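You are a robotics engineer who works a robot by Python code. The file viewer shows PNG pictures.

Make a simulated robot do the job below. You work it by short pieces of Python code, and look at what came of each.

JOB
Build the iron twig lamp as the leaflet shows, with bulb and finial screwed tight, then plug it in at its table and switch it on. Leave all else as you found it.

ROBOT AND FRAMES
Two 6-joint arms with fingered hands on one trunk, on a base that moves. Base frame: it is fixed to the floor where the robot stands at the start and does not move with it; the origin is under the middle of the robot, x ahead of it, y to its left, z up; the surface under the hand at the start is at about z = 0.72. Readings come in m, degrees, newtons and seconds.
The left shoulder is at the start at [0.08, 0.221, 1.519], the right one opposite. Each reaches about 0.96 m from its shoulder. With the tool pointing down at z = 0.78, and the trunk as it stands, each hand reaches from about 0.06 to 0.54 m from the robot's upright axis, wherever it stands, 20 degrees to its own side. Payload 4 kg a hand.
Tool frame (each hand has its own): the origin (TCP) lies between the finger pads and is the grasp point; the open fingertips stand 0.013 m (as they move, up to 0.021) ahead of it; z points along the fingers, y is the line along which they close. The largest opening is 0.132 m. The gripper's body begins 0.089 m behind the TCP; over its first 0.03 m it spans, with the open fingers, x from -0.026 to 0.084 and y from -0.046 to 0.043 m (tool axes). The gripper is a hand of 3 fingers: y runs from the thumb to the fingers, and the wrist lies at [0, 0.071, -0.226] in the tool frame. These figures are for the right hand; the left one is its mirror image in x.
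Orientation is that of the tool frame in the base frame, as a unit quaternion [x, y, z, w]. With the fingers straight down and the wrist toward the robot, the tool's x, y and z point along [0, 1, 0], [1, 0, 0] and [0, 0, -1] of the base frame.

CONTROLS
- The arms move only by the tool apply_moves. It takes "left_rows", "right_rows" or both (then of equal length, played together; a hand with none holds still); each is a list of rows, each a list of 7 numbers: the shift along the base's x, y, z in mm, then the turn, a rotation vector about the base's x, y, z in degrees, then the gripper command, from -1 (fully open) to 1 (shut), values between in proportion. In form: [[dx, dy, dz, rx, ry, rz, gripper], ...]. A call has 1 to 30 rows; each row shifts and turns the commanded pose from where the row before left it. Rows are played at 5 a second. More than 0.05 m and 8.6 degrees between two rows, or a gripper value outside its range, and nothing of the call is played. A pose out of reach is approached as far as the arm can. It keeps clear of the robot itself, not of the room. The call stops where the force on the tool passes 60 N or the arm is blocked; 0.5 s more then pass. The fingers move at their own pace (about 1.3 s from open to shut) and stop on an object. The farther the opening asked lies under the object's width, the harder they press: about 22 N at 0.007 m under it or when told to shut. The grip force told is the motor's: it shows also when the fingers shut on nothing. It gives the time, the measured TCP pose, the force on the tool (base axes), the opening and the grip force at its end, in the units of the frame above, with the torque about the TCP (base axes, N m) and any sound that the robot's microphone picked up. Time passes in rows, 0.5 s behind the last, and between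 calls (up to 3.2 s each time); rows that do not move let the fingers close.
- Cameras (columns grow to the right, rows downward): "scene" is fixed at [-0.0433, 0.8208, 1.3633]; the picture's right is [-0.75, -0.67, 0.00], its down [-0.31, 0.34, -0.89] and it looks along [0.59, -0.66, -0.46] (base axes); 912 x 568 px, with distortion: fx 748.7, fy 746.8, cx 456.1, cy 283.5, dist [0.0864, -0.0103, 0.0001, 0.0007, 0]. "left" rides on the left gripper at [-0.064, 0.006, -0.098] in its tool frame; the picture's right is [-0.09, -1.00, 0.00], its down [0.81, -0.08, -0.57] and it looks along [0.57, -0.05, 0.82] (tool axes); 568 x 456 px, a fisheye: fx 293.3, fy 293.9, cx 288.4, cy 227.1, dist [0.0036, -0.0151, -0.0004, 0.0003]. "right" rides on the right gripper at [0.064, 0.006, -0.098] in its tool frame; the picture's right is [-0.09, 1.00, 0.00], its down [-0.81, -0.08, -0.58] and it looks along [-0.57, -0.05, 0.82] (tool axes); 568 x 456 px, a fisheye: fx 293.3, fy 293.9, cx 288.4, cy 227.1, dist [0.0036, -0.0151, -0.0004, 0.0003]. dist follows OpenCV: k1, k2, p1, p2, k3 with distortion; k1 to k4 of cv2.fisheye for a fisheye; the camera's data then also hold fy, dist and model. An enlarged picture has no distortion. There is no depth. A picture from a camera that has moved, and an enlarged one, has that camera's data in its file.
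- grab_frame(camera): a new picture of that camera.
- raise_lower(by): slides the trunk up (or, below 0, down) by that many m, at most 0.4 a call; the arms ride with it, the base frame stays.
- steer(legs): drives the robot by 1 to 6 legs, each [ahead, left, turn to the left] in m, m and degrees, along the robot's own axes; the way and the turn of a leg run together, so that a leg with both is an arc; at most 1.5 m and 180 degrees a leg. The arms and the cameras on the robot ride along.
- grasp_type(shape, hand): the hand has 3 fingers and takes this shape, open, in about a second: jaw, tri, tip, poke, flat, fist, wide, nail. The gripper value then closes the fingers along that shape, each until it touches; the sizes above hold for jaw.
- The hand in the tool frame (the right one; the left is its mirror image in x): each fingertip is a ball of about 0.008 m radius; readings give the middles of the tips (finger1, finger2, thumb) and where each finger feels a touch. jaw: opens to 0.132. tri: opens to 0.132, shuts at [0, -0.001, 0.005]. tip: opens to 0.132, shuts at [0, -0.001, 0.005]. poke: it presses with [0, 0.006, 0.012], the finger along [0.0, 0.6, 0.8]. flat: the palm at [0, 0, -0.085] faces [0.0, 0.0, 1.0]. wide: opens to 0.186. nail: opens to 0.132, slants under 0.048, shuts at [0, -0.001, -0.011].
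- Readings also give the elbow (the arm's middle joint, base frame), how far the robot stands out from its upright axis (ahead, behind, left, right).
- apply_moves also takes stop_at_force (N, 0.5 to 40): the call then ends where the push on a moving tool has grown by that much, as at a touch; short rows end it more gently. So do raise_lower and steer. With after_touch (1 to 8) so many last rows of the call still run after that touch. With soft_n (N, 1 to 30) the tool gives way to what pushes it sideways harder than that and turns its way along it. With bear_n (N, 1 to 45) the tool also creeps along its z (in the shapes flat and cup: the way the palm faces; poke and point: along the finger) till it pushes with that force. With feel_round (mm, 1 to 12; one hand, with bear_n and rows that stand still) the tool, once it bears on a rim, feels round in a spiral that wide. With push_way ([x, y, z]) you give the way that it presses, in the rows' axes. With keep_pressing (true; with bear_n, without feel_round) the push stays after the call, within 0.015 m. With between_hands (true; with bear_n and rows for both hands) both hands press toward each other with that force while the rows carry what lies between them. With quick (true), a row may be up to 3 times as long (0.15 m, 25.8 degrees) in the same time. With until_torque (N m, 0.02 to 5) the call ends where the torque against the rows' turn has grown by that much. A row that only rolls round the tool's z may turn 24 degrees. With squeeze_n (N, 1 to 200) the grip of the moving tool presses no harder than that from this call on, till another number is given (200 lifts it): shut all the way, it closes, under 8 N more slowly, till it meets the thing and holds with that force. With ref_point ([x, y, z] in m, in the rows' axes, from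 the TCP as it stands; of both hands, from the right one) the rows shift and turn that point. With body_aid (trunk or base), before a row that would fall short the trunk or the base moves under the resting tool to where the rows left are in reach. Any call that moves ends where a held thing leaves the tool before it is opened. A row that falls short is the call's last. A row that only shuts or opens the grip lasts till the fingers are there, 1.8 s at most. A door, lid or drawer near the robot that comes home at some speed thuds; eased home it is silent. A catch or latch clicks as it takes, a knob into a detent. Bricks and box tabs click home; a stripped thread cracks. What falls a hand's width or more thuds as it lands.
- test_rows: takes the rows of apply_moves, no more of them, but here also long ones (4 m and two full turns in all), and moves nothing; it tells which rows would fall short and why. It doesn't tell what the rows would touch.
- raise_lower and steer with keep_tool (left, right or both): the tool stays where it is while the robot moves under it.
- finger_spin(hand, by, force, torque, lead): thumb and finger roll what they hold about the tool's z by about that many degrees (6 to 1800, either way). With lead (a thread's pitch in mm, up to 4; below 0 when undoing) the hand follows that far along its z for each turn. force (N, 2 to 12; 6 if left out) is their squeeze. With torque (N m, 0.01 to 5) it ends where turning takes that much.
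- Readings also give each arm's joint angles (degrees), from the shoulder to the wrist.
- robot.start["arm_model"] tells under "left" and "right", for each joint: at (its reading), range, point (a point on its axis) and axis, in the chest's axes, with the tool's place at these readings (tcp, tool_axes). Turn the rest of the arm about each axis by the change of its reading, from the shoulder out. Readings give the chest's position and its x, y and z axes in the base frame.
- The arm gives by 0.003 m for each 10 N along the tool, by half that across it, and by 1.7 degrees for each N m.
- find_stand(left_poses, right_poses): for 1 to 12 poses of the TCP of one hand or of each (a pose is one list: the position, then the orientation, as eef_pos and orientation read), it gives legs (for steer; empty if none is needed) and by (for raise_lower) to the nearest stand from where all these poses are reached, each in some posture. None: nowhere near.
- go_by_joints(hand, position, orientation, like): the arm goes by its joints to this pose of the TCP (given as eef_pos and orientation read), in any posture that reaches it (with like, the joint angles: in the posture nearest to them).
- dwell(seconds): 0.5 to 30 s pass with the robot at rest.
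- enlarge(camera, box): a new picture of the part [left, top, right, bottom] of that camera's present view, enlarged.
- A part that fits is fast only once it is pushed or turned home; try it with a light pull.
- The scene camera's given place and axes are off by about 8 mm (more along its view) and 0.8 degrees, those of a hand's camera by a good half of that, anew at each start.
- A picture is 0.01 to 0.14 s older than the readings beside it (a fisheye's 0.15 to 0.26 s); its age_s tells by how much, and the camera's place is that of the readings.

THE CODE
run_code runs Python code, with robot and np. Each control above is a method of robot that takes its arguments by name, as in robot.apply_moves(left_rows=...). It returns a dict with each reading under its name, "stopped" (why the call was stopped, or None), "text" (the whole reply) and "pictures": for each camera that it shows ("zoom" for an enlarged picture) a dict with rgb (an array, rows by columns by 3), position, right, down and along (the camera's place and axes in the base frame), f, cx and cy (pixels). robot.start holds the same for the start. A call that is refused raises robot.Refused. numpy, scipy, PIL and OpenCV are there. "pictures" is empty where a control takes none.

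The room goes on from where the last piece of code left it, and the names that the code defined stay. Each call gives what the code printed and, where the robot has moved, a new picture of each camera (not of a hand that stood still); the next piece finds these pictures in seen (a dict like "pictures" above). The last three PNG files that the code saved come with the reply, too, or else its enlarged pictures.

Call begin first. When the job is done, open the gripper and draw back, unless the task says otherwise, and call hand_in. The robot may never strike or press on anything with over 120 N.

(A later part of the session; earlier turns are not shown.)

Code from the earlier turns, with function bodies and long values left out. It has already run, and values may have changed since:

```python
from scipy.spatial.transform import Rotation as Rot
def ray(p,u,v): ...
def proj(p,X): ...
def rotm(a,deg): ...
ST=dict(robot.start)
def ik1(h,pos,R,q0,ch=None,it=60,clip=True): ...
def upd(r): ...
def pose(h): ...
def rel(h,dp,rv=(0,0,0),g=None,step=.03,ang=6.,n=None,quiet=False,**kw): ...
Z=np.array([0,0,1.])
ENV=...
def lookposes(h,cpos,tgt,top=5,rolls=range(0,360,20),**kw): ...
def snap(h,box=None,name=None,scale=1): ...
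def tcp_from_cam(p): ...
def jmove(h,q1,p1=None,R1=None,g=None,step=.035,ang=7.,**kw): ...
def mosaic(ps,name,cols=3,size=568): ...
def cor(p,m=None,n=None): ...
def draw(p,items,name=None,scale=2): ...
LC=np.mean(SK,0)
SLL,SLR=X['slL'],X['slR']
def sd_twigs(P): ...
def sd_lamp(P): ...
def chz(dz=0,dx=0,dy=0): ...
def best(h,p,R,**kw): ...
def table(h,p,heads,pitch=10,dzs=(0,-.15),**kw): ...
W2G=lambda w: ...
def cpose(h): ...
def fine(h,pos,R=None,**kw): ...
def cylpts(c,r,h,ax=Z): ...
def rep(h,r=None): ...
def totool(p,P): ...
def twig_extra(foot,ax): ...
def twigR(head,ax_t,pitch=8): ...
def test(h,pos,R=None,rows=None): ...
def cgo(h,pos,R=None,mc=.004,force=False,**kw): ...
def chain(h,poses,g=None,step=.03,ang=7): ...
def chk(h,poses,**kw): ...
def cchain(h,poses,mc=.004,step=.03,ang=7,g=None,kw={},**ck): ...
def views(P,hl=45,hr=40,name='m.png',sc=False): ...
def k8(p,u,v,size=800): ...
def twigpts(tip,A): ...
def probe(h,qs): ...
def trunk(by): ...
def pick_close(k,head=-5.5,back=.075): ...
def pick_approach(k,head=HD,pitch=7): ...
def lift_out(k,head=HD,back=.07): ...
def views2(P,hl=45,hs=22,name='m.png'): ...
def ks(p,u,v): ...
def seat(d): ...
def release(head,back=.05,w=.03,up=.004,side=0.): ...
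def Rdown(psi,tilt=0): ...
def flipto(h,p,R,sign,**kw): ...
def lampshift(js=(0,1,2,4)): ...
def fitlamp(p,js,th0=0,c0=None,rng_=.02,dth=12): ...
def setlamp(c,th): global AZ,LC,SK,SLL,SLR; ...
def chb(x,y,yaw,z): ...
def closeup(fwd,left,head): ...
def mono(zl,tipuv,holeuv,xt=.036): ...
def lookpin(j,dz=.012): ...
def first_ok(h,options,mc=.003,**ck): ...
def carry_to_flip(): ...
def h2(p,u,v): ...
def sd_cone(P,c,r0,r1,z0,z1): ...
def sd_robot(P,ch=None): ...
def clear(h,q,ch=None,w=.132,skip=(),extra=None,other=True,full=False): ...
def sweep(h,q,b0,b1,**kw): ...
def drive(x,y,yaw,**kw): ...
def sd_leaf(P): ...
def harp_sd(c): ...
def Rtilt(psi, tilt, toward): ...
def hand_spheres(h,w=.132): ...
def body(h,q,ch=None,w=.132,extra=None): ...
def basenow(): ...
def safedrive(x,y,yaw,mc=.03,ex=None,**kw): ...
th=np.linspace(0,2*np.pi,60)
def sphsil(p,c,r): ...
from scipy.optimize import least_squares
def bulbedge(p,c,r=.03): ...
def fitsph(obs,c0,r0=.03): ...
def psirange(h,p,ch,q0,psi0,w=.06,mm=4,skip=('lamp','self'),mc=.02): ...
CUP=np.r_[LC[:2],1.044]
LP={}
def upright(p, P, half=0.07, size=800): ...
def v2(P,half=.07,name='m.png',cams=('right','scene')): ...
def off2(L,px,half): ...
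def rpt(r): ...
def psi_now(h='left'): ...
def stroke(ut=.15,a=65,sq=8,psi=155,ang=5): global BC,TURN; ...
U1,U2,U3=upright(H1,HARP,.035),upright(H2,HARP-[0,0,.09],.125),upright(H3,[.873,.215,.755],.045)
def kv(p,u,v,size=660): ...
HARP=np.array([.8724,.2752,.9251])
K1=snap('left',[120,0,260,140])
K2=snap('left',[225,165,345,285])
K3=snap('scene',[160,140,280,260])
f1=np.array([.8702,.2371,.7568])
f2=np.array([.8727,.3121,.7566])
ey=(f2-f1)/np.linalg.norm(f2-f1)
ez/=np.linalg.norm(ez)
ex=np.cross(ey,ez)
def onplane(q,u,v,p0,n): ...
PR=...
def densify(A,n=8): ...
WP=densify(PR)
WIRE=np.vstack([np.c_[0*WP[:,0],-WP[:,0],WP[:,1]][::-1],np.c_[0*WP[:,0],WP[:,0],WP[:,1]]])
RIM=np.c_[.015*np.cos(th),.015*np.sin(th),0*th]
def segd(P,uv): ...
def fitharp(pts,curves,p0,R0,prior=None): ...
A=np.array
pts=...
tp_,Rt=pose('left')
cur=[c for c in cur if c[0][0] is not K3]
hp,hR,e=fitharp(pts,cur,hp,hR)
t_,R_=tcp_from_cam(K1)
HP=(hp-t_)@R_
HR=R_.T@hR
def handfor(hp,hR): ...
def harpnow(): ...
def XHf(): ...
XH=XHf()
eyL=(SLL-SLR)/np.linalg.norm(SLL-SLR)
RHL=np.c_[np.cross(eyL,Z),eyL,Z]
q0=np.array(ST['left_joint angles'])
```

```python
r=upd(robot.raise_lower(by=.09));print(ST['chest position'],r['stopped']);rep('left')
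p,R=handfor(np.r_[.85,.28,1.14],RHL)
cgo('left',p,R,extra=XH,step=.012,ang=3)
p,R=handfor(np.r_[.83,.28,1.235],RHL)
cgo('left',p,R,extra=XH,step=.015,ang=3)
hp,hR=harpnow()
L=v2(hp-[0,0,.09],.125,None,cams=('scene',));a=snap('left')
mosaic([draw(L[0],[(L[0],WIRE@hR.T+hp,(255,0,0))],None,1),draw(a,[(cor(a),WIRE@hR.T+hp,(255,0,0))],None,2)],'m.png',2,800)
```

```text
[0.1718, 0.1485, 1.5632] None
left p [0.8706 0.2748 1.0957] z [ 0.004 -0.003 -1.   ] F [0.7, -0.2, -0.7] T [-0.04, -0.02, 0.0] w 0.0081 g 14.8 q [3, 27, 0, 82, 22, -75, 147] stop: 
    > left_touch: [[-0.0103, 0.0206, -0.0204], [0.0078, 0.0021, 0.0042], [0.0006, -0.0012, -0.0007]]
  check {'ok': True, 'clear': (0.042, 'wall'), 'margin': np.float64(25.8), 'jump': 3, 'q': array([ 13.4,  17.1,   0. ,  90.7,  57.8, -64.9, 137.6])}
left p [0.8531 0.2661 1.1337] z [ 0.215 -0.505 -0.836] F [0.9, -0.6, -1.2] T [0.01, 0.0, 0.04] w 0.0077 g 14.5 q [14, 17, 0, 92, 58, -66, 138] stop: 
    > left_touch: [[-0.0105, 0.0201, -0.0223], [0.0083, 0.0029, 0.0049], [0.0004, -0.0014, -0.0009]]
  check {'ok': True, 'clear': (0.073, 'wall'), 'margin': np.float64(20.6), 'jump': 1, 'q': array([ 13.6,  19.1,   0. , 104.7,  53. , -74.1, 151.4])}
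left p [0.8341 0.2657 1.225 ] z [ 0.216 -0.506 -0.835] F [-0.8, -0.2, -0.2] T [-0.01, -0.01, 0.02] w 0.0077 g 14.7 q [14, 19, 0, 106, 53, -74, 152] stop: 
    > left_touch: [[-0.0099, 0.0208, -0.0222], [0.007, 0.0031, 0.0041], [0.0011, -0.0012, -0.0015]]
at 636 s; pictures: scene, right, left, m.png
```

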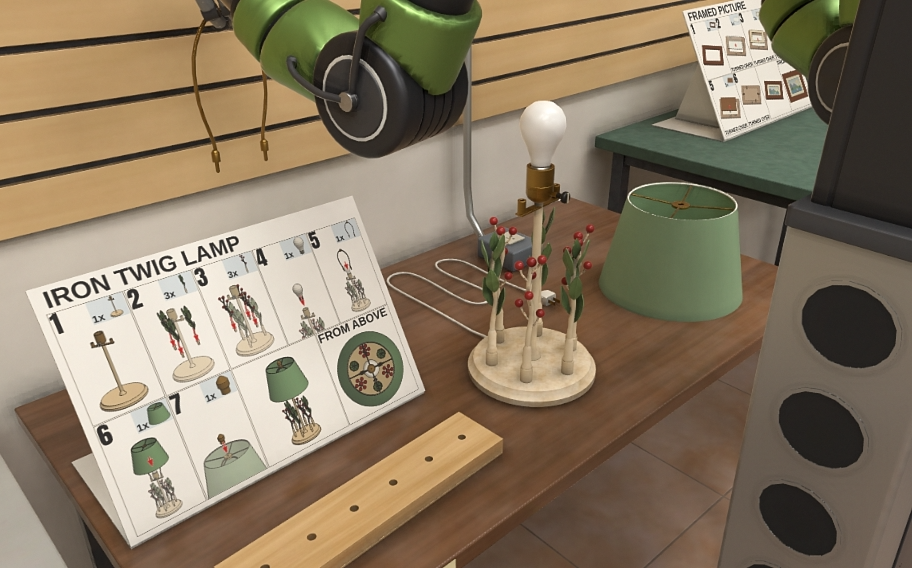

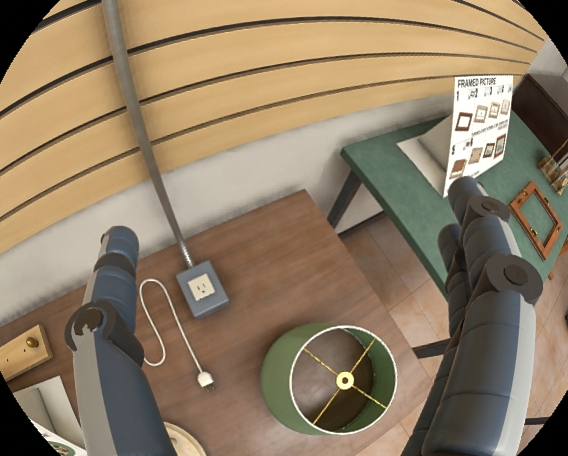

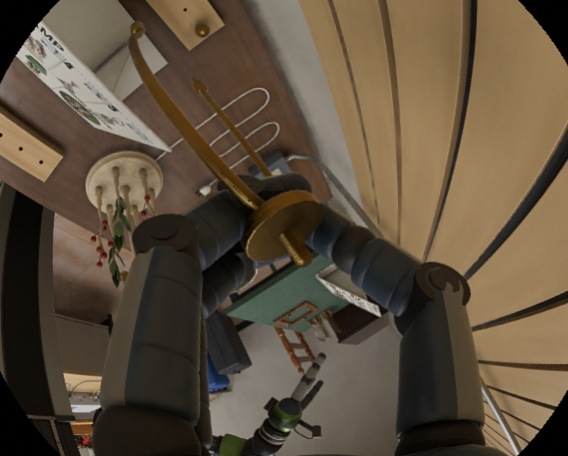

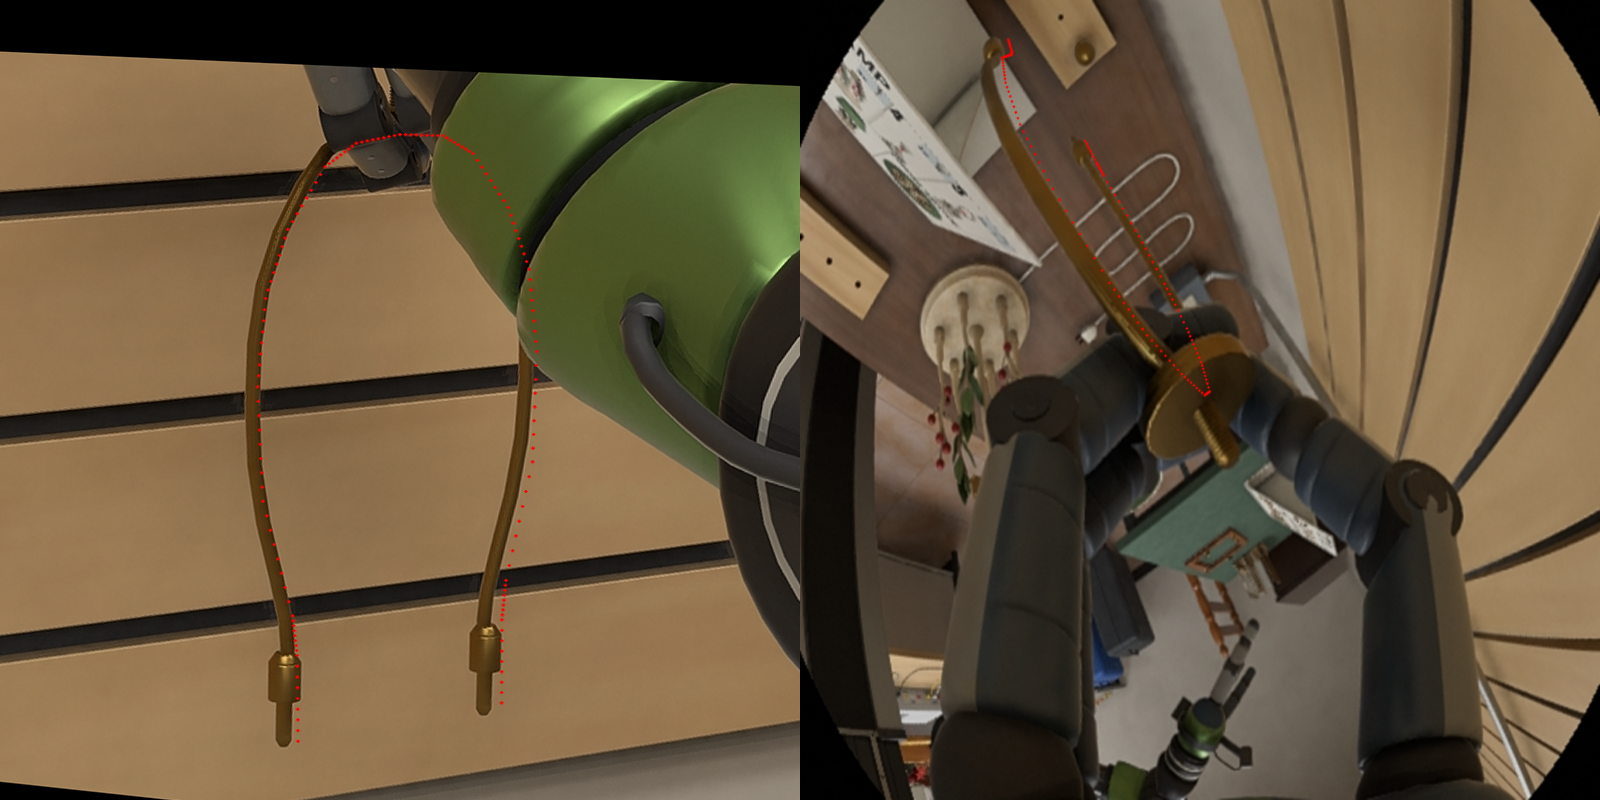

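```python
safedrive(-.04,-.09,0,ex={'left':XH});rep('left')
a=snap('left',name='a.png',scale=1.5)
for cp in[(.36,-.16,1.06),(.38,-.17,1.05),(.34,-.13,1.06)]:
    print(cp);LP[cp]=lookposes('right',cp,CUP+[0,0,-.01],top=4)
```

```text
left (0.05, 'leaflet')
right (0.228, 'outlet')
drive None [-0.024, -0.1022, -0.0] [-0.0219, -0.1027, 1.5624]
left p [0.622  0.0954 1.2245] z [ 0.281 -0.472 -0.835] F [1.1, -0.5, -1.2] T [0.01, 0.0, -0.01] w 0.0077 g 14.8 q [14, 18, 0, 106, 53, -74, 152] stop: 
    > left_touch: [[-0.0098, 0.0214, -0.0218], [0.0072, 0.0014, 0.0038], [0.0014, -0.0009, -0.0009]]
(0.36, -0.16, 1.06)
160 [ 0.433 -0.069  1.046] [-44. -19.   0. 109. 109.  42. 119.] (0.083, 'twigs') 38 115 (0.082, 'twigs')
180 [ 0.433 -0.069  1.045] [-36. -17.   0. 113. 140.  44. 104.] (0.098, 'twigs') 24 116 (0.088, 'lbulb')
40 [ 0.432 -0.067  1.051] [-26.  -1.   0.  49. 147. -91. -42.] (0.064, 'twigs') 17 117 (0.064, 'twigs')
140 [ 0.434 -0.07   1.047] [-49. -19.   0. 102.  80.  46. 132.] (0.068, 'twigs') 40 118 (0.066, 'twigs')
(0.38, -0.17, 1.05)
160 [ 0.445 -0.073  1.041] [-38. -19.   0. 107. 109.  30. 120.] (0.074, 'twigs') 40 102 (0.074, 'twigs')
140 [ 0.446 -0.073  1.042] [-43. -19.   0. 100.  70.  36. 143.] (0.058, 'twigs') 29 108 (0.058, 'twigs')
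40 [ 0.443 -0.071  1.046] [ -21.    6.    0.   37.  142. -102.  -40.] (0.059, 'twigs') 13 112 (0.053, 'shade')
120 [ 0.446 -0.073  1.043] [-45. -17.   0.  90.  43.  47. 155.] (0.044, 'twigs') 17 119 (0.042, 'twigs')
(0.34, -0.13, 1.06)
140 [ 0.426 -0.051  1.047] [-58. -14.   0.  98. -96. -63. -52.] (0.058, 'twigs') 49 126 (0.058, 'lbulb')
160 [ 0.425 -0.051  1.046] [-53. -15.   0. 106. -75. -59. -56.] (0.072, 'twigs') 41 126 (0.054, 'lbulb')
180 [ 0.425 -0.05   1.045] [-46. -15.   0. 111. 129.  57. 119.] (0.087, 'twigs') 35 129 (0.066, 'lbulb')
200 [ 0.424 -0.049  1.044] [-36. -14.   0. 113. 153.  57. 112.] (0.074, 'twigs') 11 129 (0.068, 'lbulb')
at 639 s; pictures: scene, right, left, a.png
```

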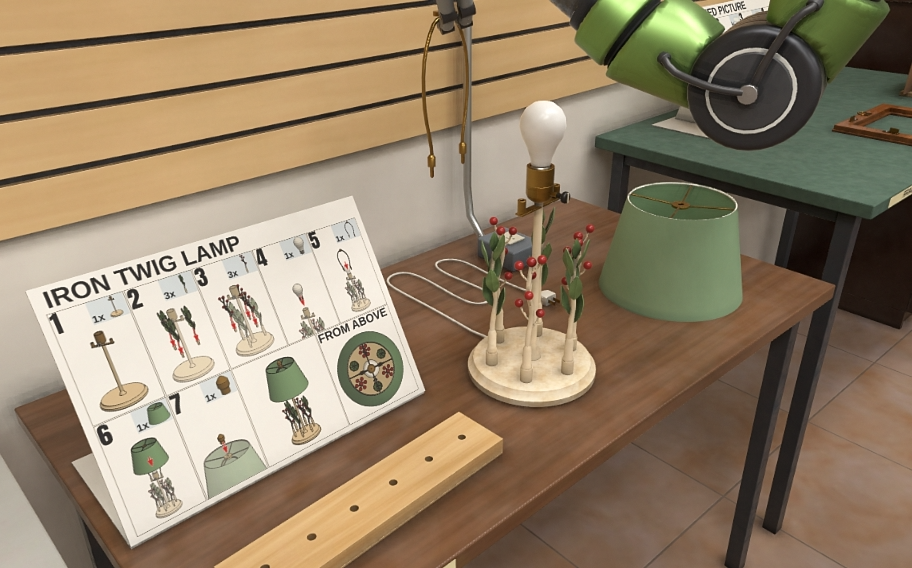

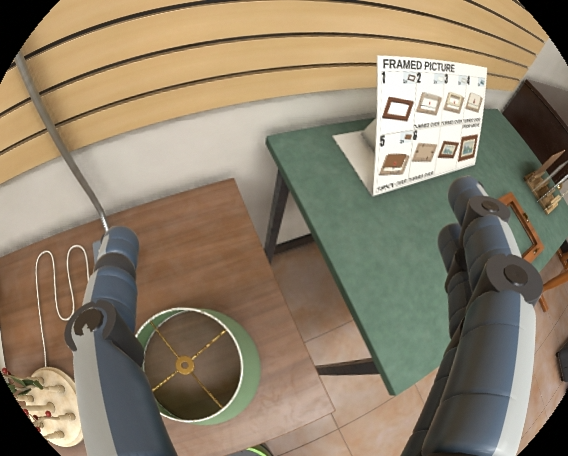

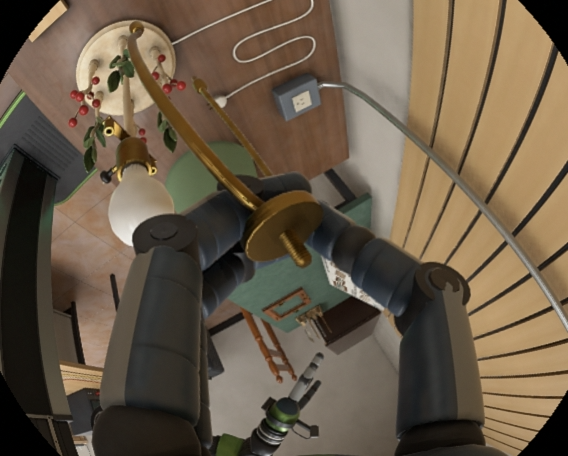

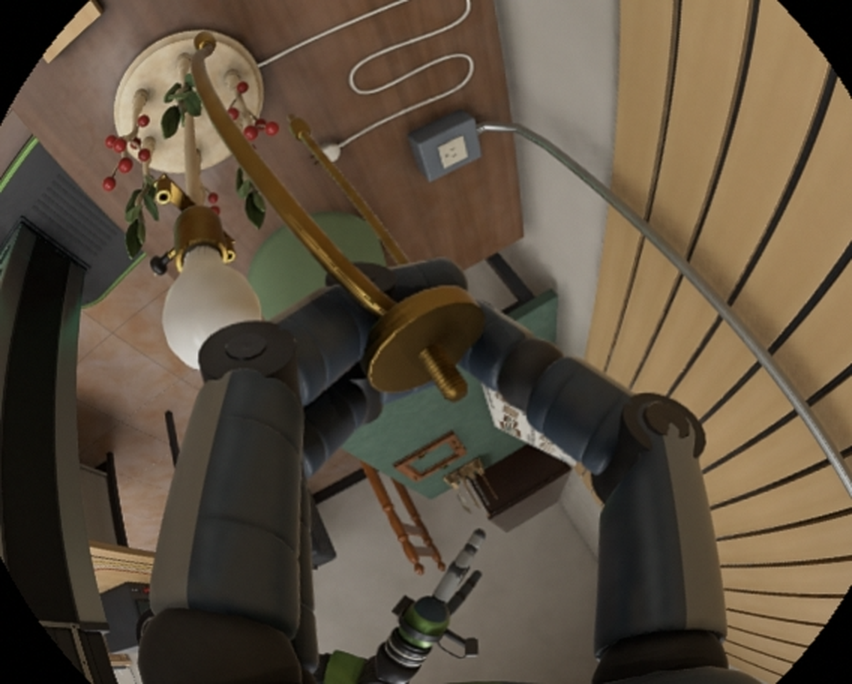

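```python
for cp in[(.32,-.10,1.09),(.33,-.12,1.09)]:
    print(cp);LP[cp]=lookposes('right',cp,CUP+[0,0,-.005],top=8,rolls=range(-20,61,20))
```

```text
(0.32, -0.1, 1.09)
-20 [ 0.412 -0.03   1.067] [-18. -10.   0.  76. 101. -67. -59.] (0.086, 'lamp') 48 129 (0.065, 'lbulb')
0 [ 0.412 -0.031  1.068] [-26.  -9.   0.  70. 124. -66. -61.] (0.093, 'lamp') 40 131 (0.056, 'lbulb')
20 [ 0.413 -0.032  1.069] [-36.  -9.   0.  66. 150. -65. -64.] (0.088, 'twigs') 14 134 (0.074, 'lbulb')
0 [ 0.412 -0.031  1.068] [-26.  -9.   0.  70. -56.  66. 119.] (0.093, 'lamp') 49 138 (0.038, 'lbulb')
20 [ 0.413 -0.032  1.069] [-36.  -9.   0.  66. -30.  65. 116.] (0.088, 'twigs') 50 138 (0.036, 'lbulb')
-20 [ 0.412 -0.03   1.067] [-18. -10.   0.  76. -79.  67. 121.] (0.086, 'lamp') 48 139 (0.041, 'lbulb')
40 [ 0.414 -0.033  1.069] [-47.  -8.   0.  65.  -4.  67. 113.] (0.069, 'twigs') 48 139 (0.031, 'lbulb')
60 [ 0.414 -0.034  1.068] [-57.  -7.   0.  68.  19.  69. 111.] (0.055, 'twigs') 46 141 (0.034, 'lbulb')
(0.33, -0.12, 1.09)
0 [ 0.416 -0.043  1.068] [-20.  -8.   0.  68. 117. -75. -56.] (0.097, 'lamp') 40 126 (0.067, 'lbulb')
20 [ 0.417 -0.044  1.069] [-29.  -8.   0.  66. 140. -72. -55.] (0.091, 'twigs') 24 126 (0.069, 'lbulb')
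-20 [ 0.415 -0.042  1.068] [-13.  -7.   0.  74.  97. -77. -58.] (0.09, 'twigs') 38 128 (0.074, 'lamp')
60 [ 0.418 -0.045  1.069] [-51. -10.   0.  71.  10.  67. 121.] (0.058, 'twigs') 48 139 (0.049, 'lbulb')
40 [ 0.417 -0.044  1.069] [-41.  -9.   0.  66. -15.  69. 124.] (0.072, 'twigs') 46 141 (0.047, 'lbulb')
20 [ 0.417 -0.044  1.069] [-29.  -8.   0.  66. -40.  72. 125.] (0.091, 'twigs') 43 144 (0.047, 'lbulb')
0 [ 0.416 -0.043  1.068] [-20.  -8.   0.  68. -63.  74. 124.] (0.097, 'lamp') 41 147 (0.048, 'lbulb')
-20 [ 0.415 -0.042  1.068] [-13.  -7.   0.  74. -83.  77. 122.] (0.09, 'twigs') 38 149 (0.049, 'lbulb')
at 639 s; pictures: none, as the robot has not moved
```

```python
o=LP[(.33,-.12,1.09)][0];jmove('right',o['q'],o['p'],o['R'])
p,R=handfor(np.r_[.60,.04,1.23],RHL)
cgo('left',p,R,extra=XH,step=.012,ang=3)
hp,hR=harpnow()
L=v2(hp-[0,0,.11],.125,None)
mosaic([draw(l,[(l,WIRE@hR.T+hp,(255,0,0))],None,1) for l in L],'m.png',2,800)
```

```text
right p [ 0.4167 -0.0455  1.0695] z [0.694 0.602 0.395] F [-0.3, 0.8, -0.4] T [-0.01, 0.04, 0.02] w 0.1319 g 0.0 q [-20, -8, 0, 69, 117, -75, -56] stop: 
  check {'ok': True, 'clear': (0.061, 'lbulb'), 'margin': np.float64(20.5), 'jump': 1, 'q': array([  6.8,  17.6,   0. , 106.3,  53.1, -74.3, 151.4])}
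left p [0.6025 0.0265 1.2226] z [ 0.219 -0.505 -0.835] F [-0.1, 1.2, -0.8] T [-0.04, 0.02, -0.02] w 0.0063 g 15.0 q [7, 17, 0, 107, 53, -75, 152] stop: 
    > left_touch: [[-0.0099, 0.0204, -0.0229], [0.0068, 0.0039, 0.0046], [0.0012, -0.0007, 0.0004]]
at 646 s; pictures: scene, right, left, m.png
```

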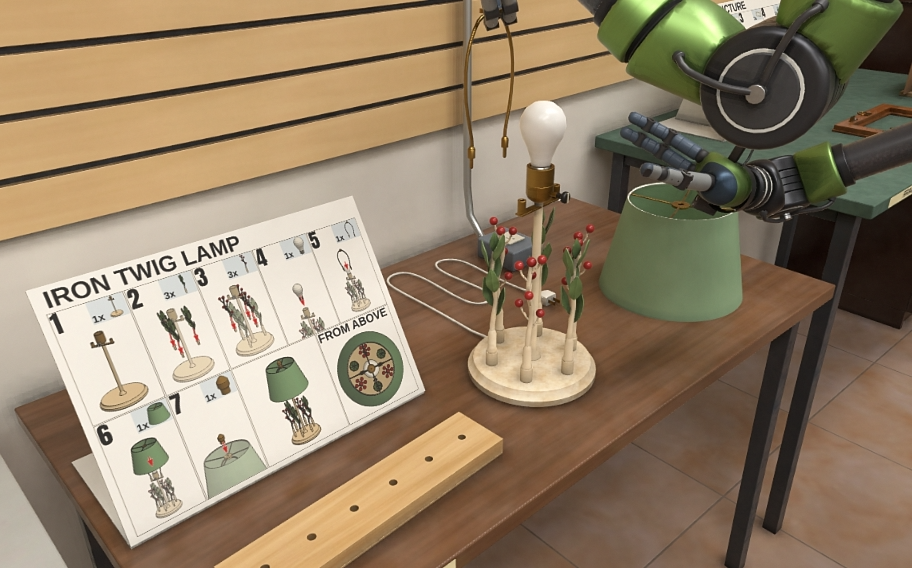

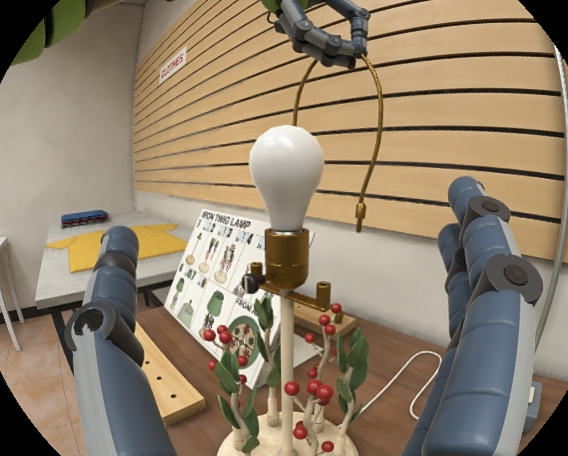

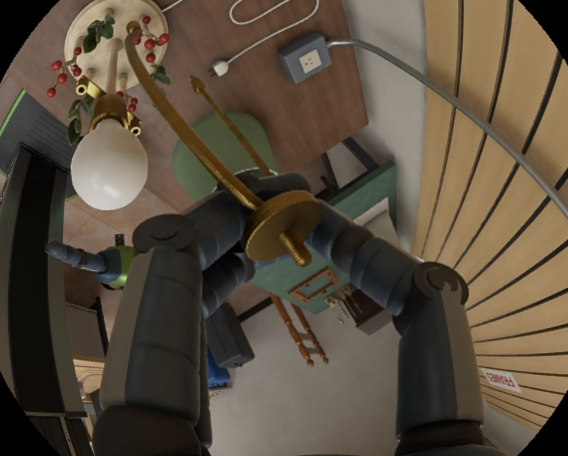

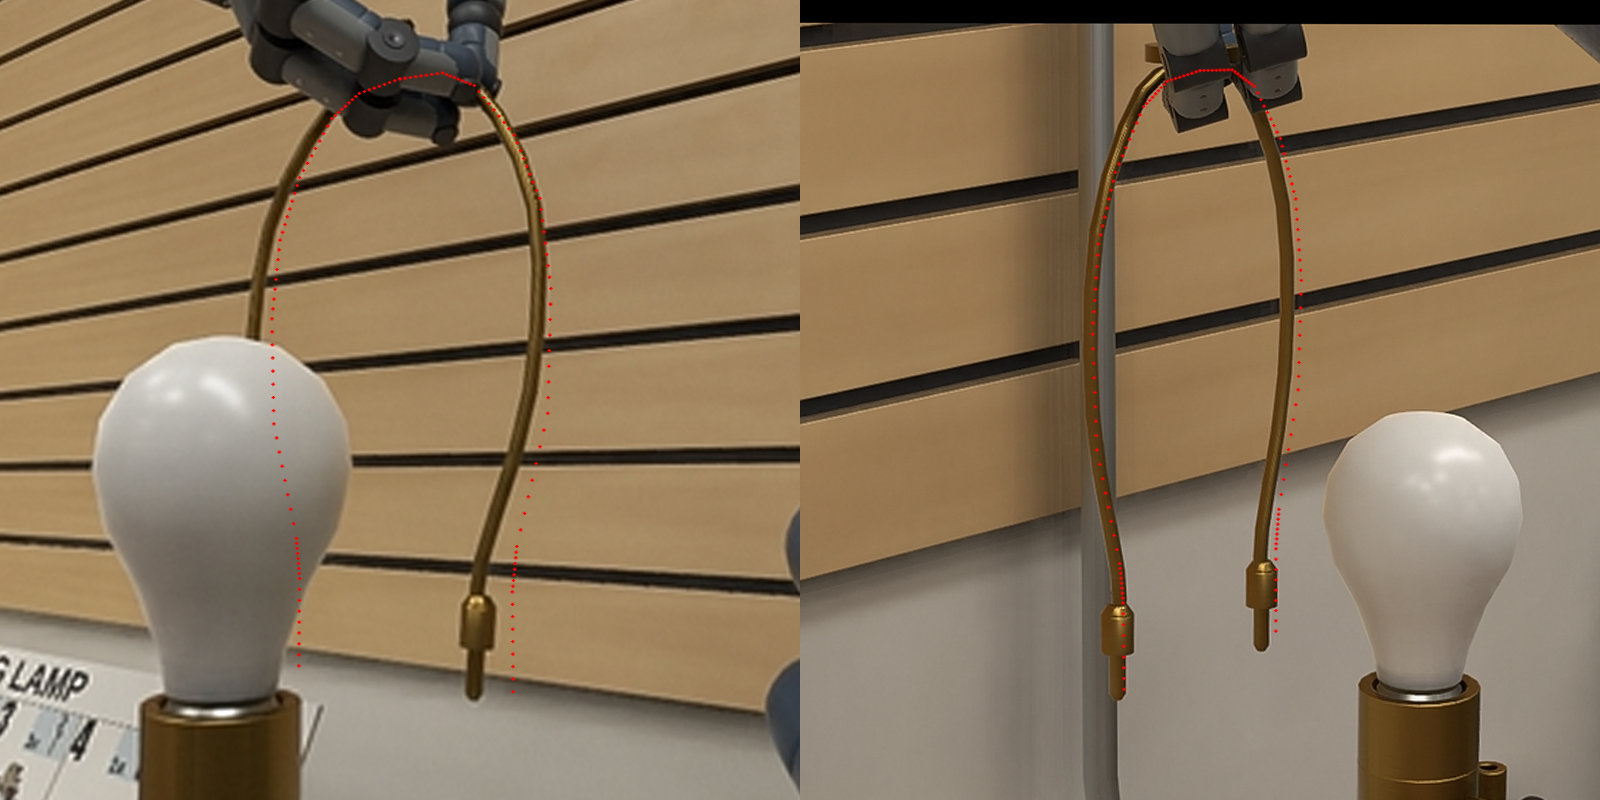

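```python
B1,B2=L
PT=-.1965
pts=[(kv(B1,473,698,800),A([0,-.038,PT]),1),(kv(B1,479,596,800),A([0,-.038,-.168]),1),(kv(B2,317,697,800),A([0,.038,PT]),1),(kv(B2,318,607,800),A([0,.038,-.168]),1),(kv(B2,462,648,800),A([0,-.038,PT]),1),(kv(B2,462,564,800),A([0,-.038,-.168]),1)]
cur=[(kv(B1,*uv,800),WIRE,.7) for uv in[(490,100),(520,150),(535,220),(537,330),(520,440),(490,540),(325,118),(285,185),(262,250),(255,330)]]
cur+=[(kv(B2,*uv,800),WIRE,.7) for uv in[(355,75),(318,150),(295,240),(290,350),(300,450),(318,550),(458,115),(480,190),(487,290),(480,420),(465,520)]]
hp,hR,e=fitharp(pts,cur,hp,hR);print(hp,hR.round(3),e)
def setH(hp,hR):
    global HP,HR,XH
    t_,R_,_=cpose('left');HP=(hp-t_)@R_;HR=R_.T@hR;XH=XHf();print(HP,HR.round(3))
setH(hp,hR)
p,R=handfor(np.r_[.57,LC[1],1.222],RHL)
cgo('left',p,R,extra=XH,step=.012,ang=3)
p,R=handfor(np.r_[LC[:2],1.222],RHL)
cgo('left',p,R,extra=XH,step=.01,ang=3,skip=('lamp',),stop_at_force=3)
hp,hR=harpnow()
L=v2(hp-[0,0,.11],.125,None)
mosaic([draw(l,[(l,WIRE@hR.T+hp,(255,0,0))],None,1) for l in L],'m.png',2,800)
```

```text
[0.6012 0.0406 1.2316] [[ 0.997 -0.056  0.045]
 [ 0.059  0.997 -0.059]
 [-0.041  0.061  0.997]] [-0.2 -0.2 -0.1  0.3  0.5 -0.4  0.2 -0.7 -0.1 -0.1  0.1 -0.7  1.2  0.9 -0.1  0.2 -0.2  0.1  0.4  0.5  0.9 -0.1  1.1  0.2  0.5  0.5 -0.8 -0.9  0.3  0.2  0.
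 -0.1 -0. ]
[-0.0065  0.0057 -0.0154] [[-0.698 -0.66   0.278]
 [-0.681  0.492 -0.543]
 [ 0.222 -0.568 -0.792]]
  check {'ok': True, 'clear': (0.038, 'lbulb'), 'margin': np.float64(20.6), 'jump': 1, 'q': array([  9.1,  12.7,   0. , 109.4,  60.7, -74.6, 147. ])}
left p [0.5738 0.0211 1.2144] z [ 0.218 -0.568 -0.793] F [-0.7, 0.3, -0.7] T [-0.01, -0.02, 0.01] w 0.0063 g 15.1 q [9, 12, 0, 110, 60, -75, 147] stop: 
    > left_touch: [[-0.0101, 0.0214, -0.0216], [0.0068, 0.0032, 0.0055], [0.0014, -0.0012, -0.0001]]
  check {'ok': True, 'clear': (0.012, 'lbulb'), 'margin': np.float64(23.4), 'jump': 1, 'q': array([ 10.4,   5. ,   0. , 119.5,  61. , -76.8, 148.6])}
left p [0.5187 0.0242 1.216 ] z [ 0.218 -0.568 -0.793] F [-0.2, 0.9, -1.3] T [0.0, 0.0, 0.0] w 0.0054 g 15.0 q [10, 5, 0, 120, 61, -77, 148] stop: 
    > left_touch: [[-0.0099, 0.0213, -0.022], [0.007, 0.003, 0.0047], [0.001, -0.0016, 0.0002]]
at 650 s; pictures: scene, left, m.png
```

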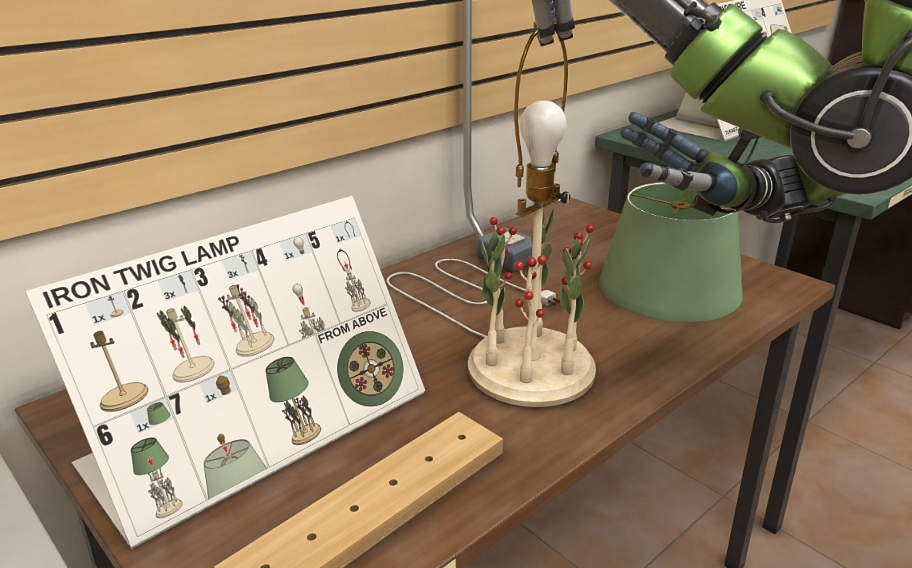

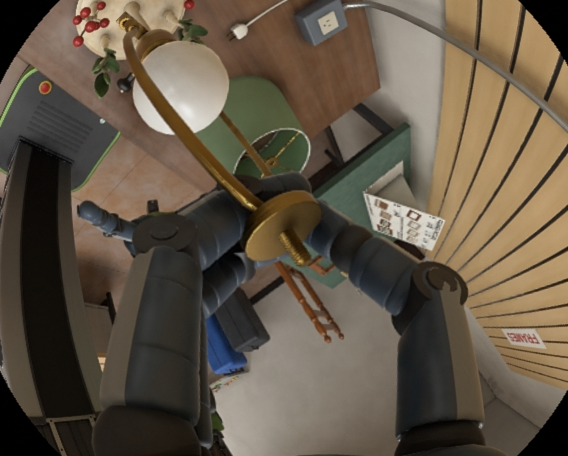

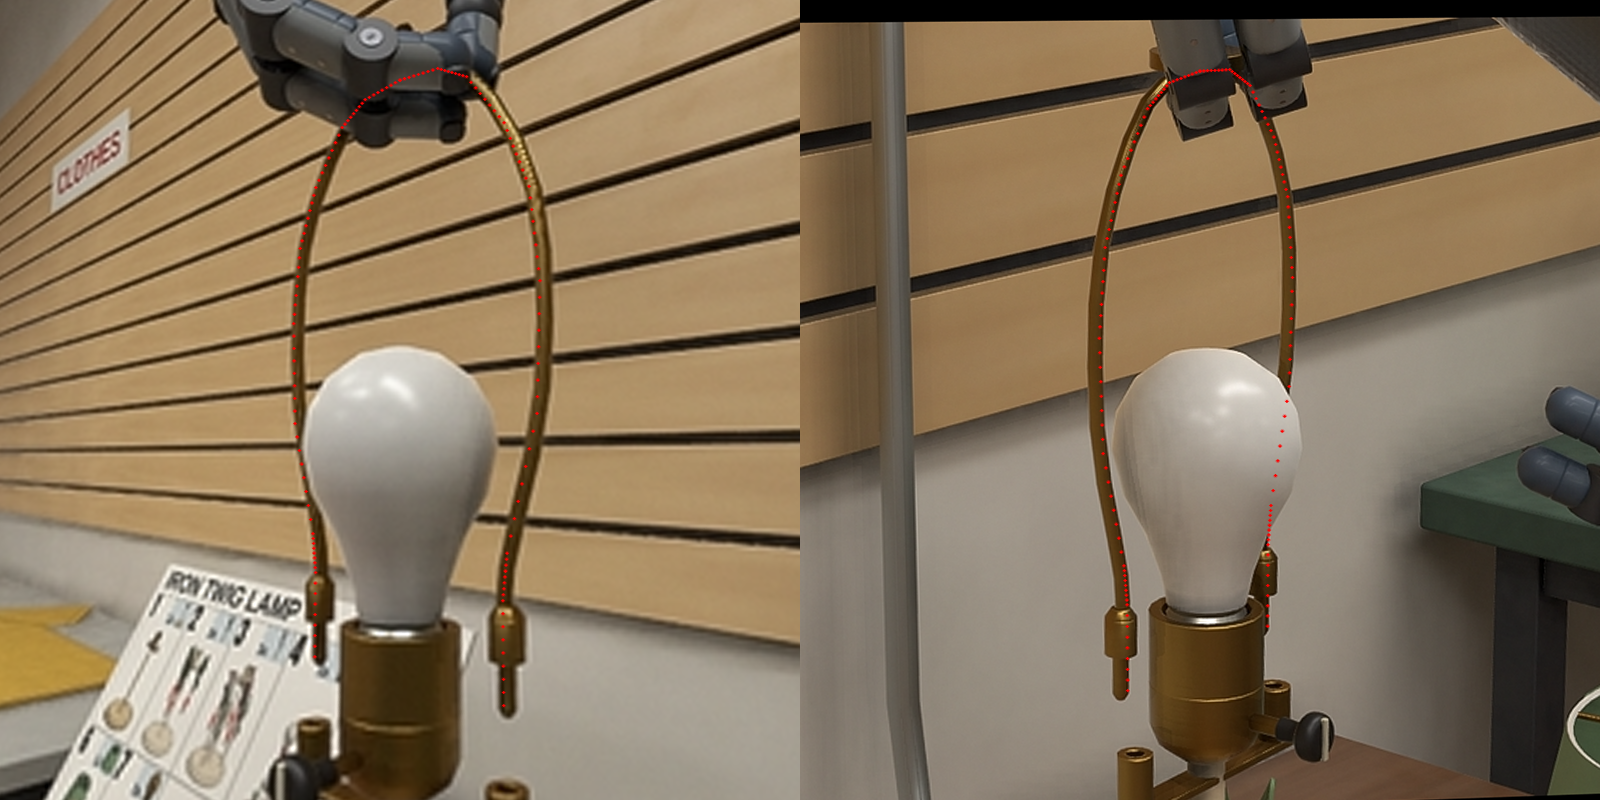

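```python
rel('left',[-.003,0,-.013],step=.005,stop_at_force=3)
def pinviews(name='m.png',half=.02):
    a=v2(SLL+[0,0,.006],half,None);b=v2(SLR+[0,0,.006],half,None)
    mosaic(a+b,name,2,600);return a,b
PA,PB=pinviews()
```

```text
left p [0.5156 0.0243 1.2035] z [ 0.218 -0.568 -0.793] F [-1.1, 0.8, -1.2] T [0.0, -0.01, 0.0] w 0.0054 g 15.2 q [11, 3, 0, 119, 62, -76, 147] stop: 
    > left_touch: [[-0.0097, 0.0207, -0.0221], [0.0073, 0.0037, 0.0045], [0.0013, -0.0013, 0.0001]]
at 651 s; pictures: scene, left, m.png
```

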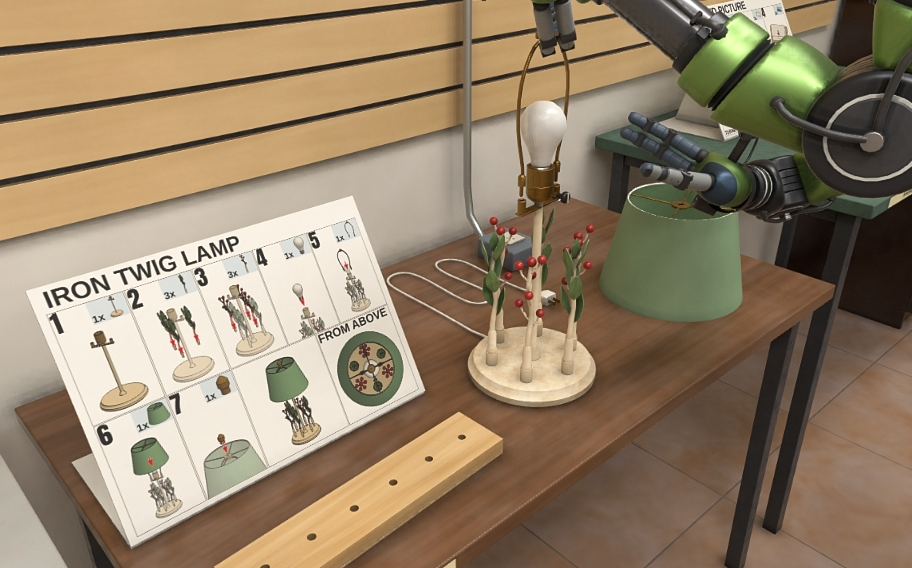

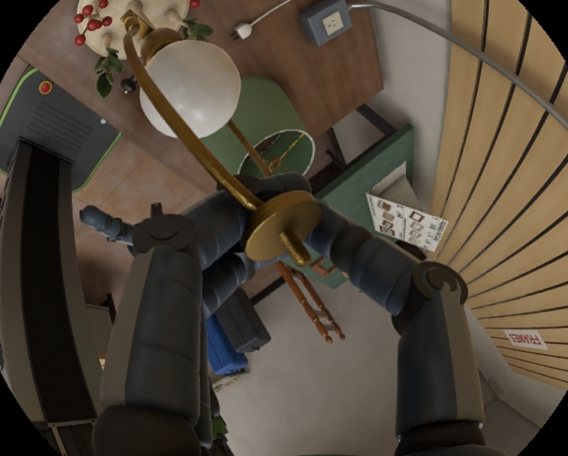

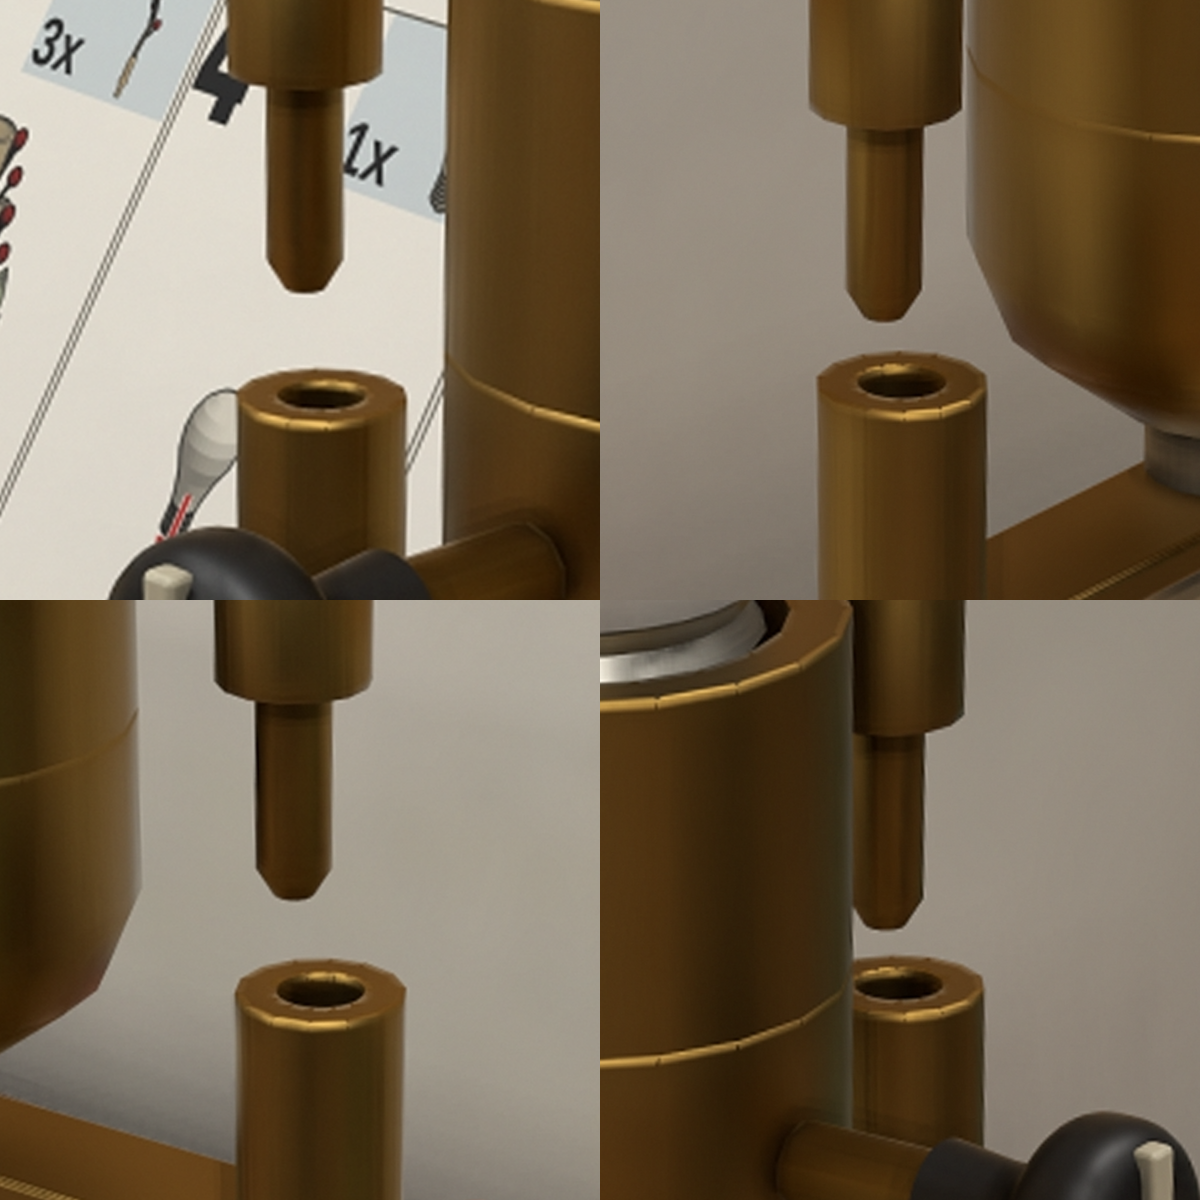

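```python
dA=off2(PA,A([-17,-18])*800/600,.02);dB=off2(PB,A([-27,-13])*800/600,.02);print(dA,dB)
yaw=np.degrees((dA[0]-dB[0])/.076);print(yaw)
feet=np.r_[LC[:2],1.014]
rel('left',-(dA+dB)/2+[0,0,-.0035],[0,0,yaw],step=.003,ref_point=[float(x) for x in feet-pose('left')[0]])
PA,PB=pinviews()
```

```text
[0.0001 0.0018 0.    ] [-0.0003  0.002   0.    ]
0.3175232538951416
left p [0.5157 0.0235 1.1991] z [ 0.227 -0.572 -0.788] F [-0.1, -0.1, -0.4] T [-0.04, -0.04, 0.01] w 0.0054 g 15.2 q [11, 3, 0, 119, 62, -75, 146] stop: 
    > left_touch: [[-0.0096, 0.0208, -0.0227], [0.0072, 0.0029, 0.0043], [0.0013, -0.0017, 0.0002]]
at 652 s; pictures: scene, left, m.png
```

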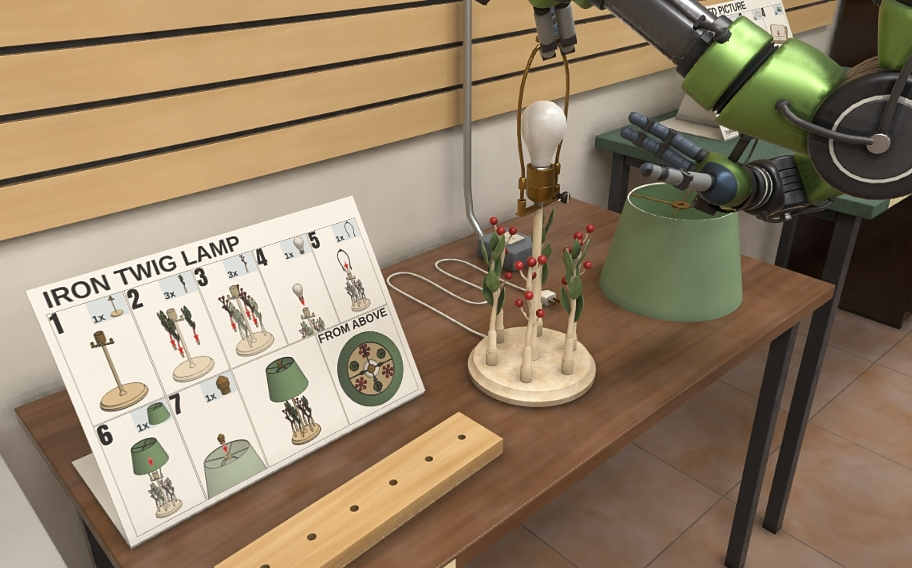

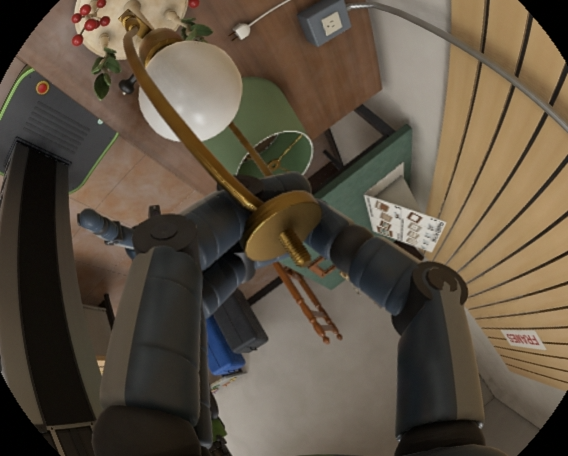

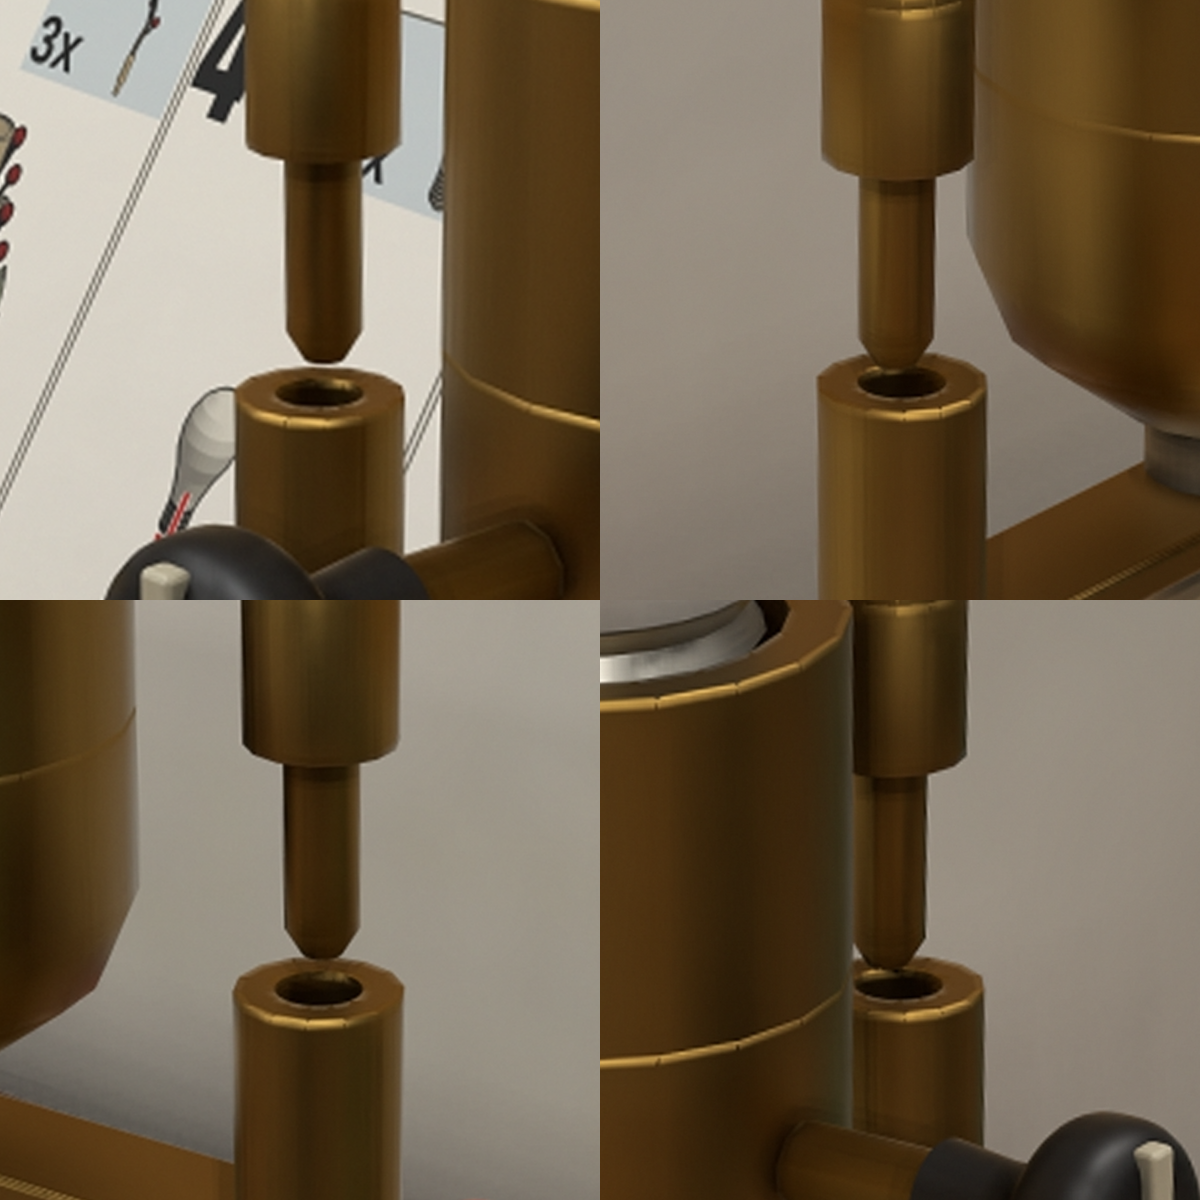

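```python
r=rel('left',[-.0005,0,-.002],step=.001);
r=rel('left',[0,0,-.009],step=.001,stop_at_force=4);rpt(r)
PA,PB=pinviews()
```

```text
left p [0.5145 0.0236 1.1979] z [ 0.227 -0.572 -0.788] F [0.3, -0.1, -0.7] T [-0.03, 0.0, 0.01] w 0.0054 g 14.9 q [11, 3, 0, 119, 62, -75, 146] stop: 
    > left_touch: [[-0.0101, 0.0208, -0.0216], [0.0072, 0.0032, 0.0049], [0.0008, -0.0005, -0.0003]]
left p [0.5139 0.0227 1.1886] z [ 0.227 -0.572 -0.788] F [0.3, -0.6, -0.9] T [-0.01, 0.05, 0.0] w 0.0051 g 15.0 q [11, 2, 0, 118, 62, -74, 144] stop: 
    > left_touch: [[-0.0099, 0.0198, -0.0224], [0.0067, 0.0029, 0.0065], [0.0017, -0.0012, -0.001]]
   >> left joints allow a turn about the tool's z of: [70.0, -20.0]
at 655 s; pictures: scene, left, m.png
```

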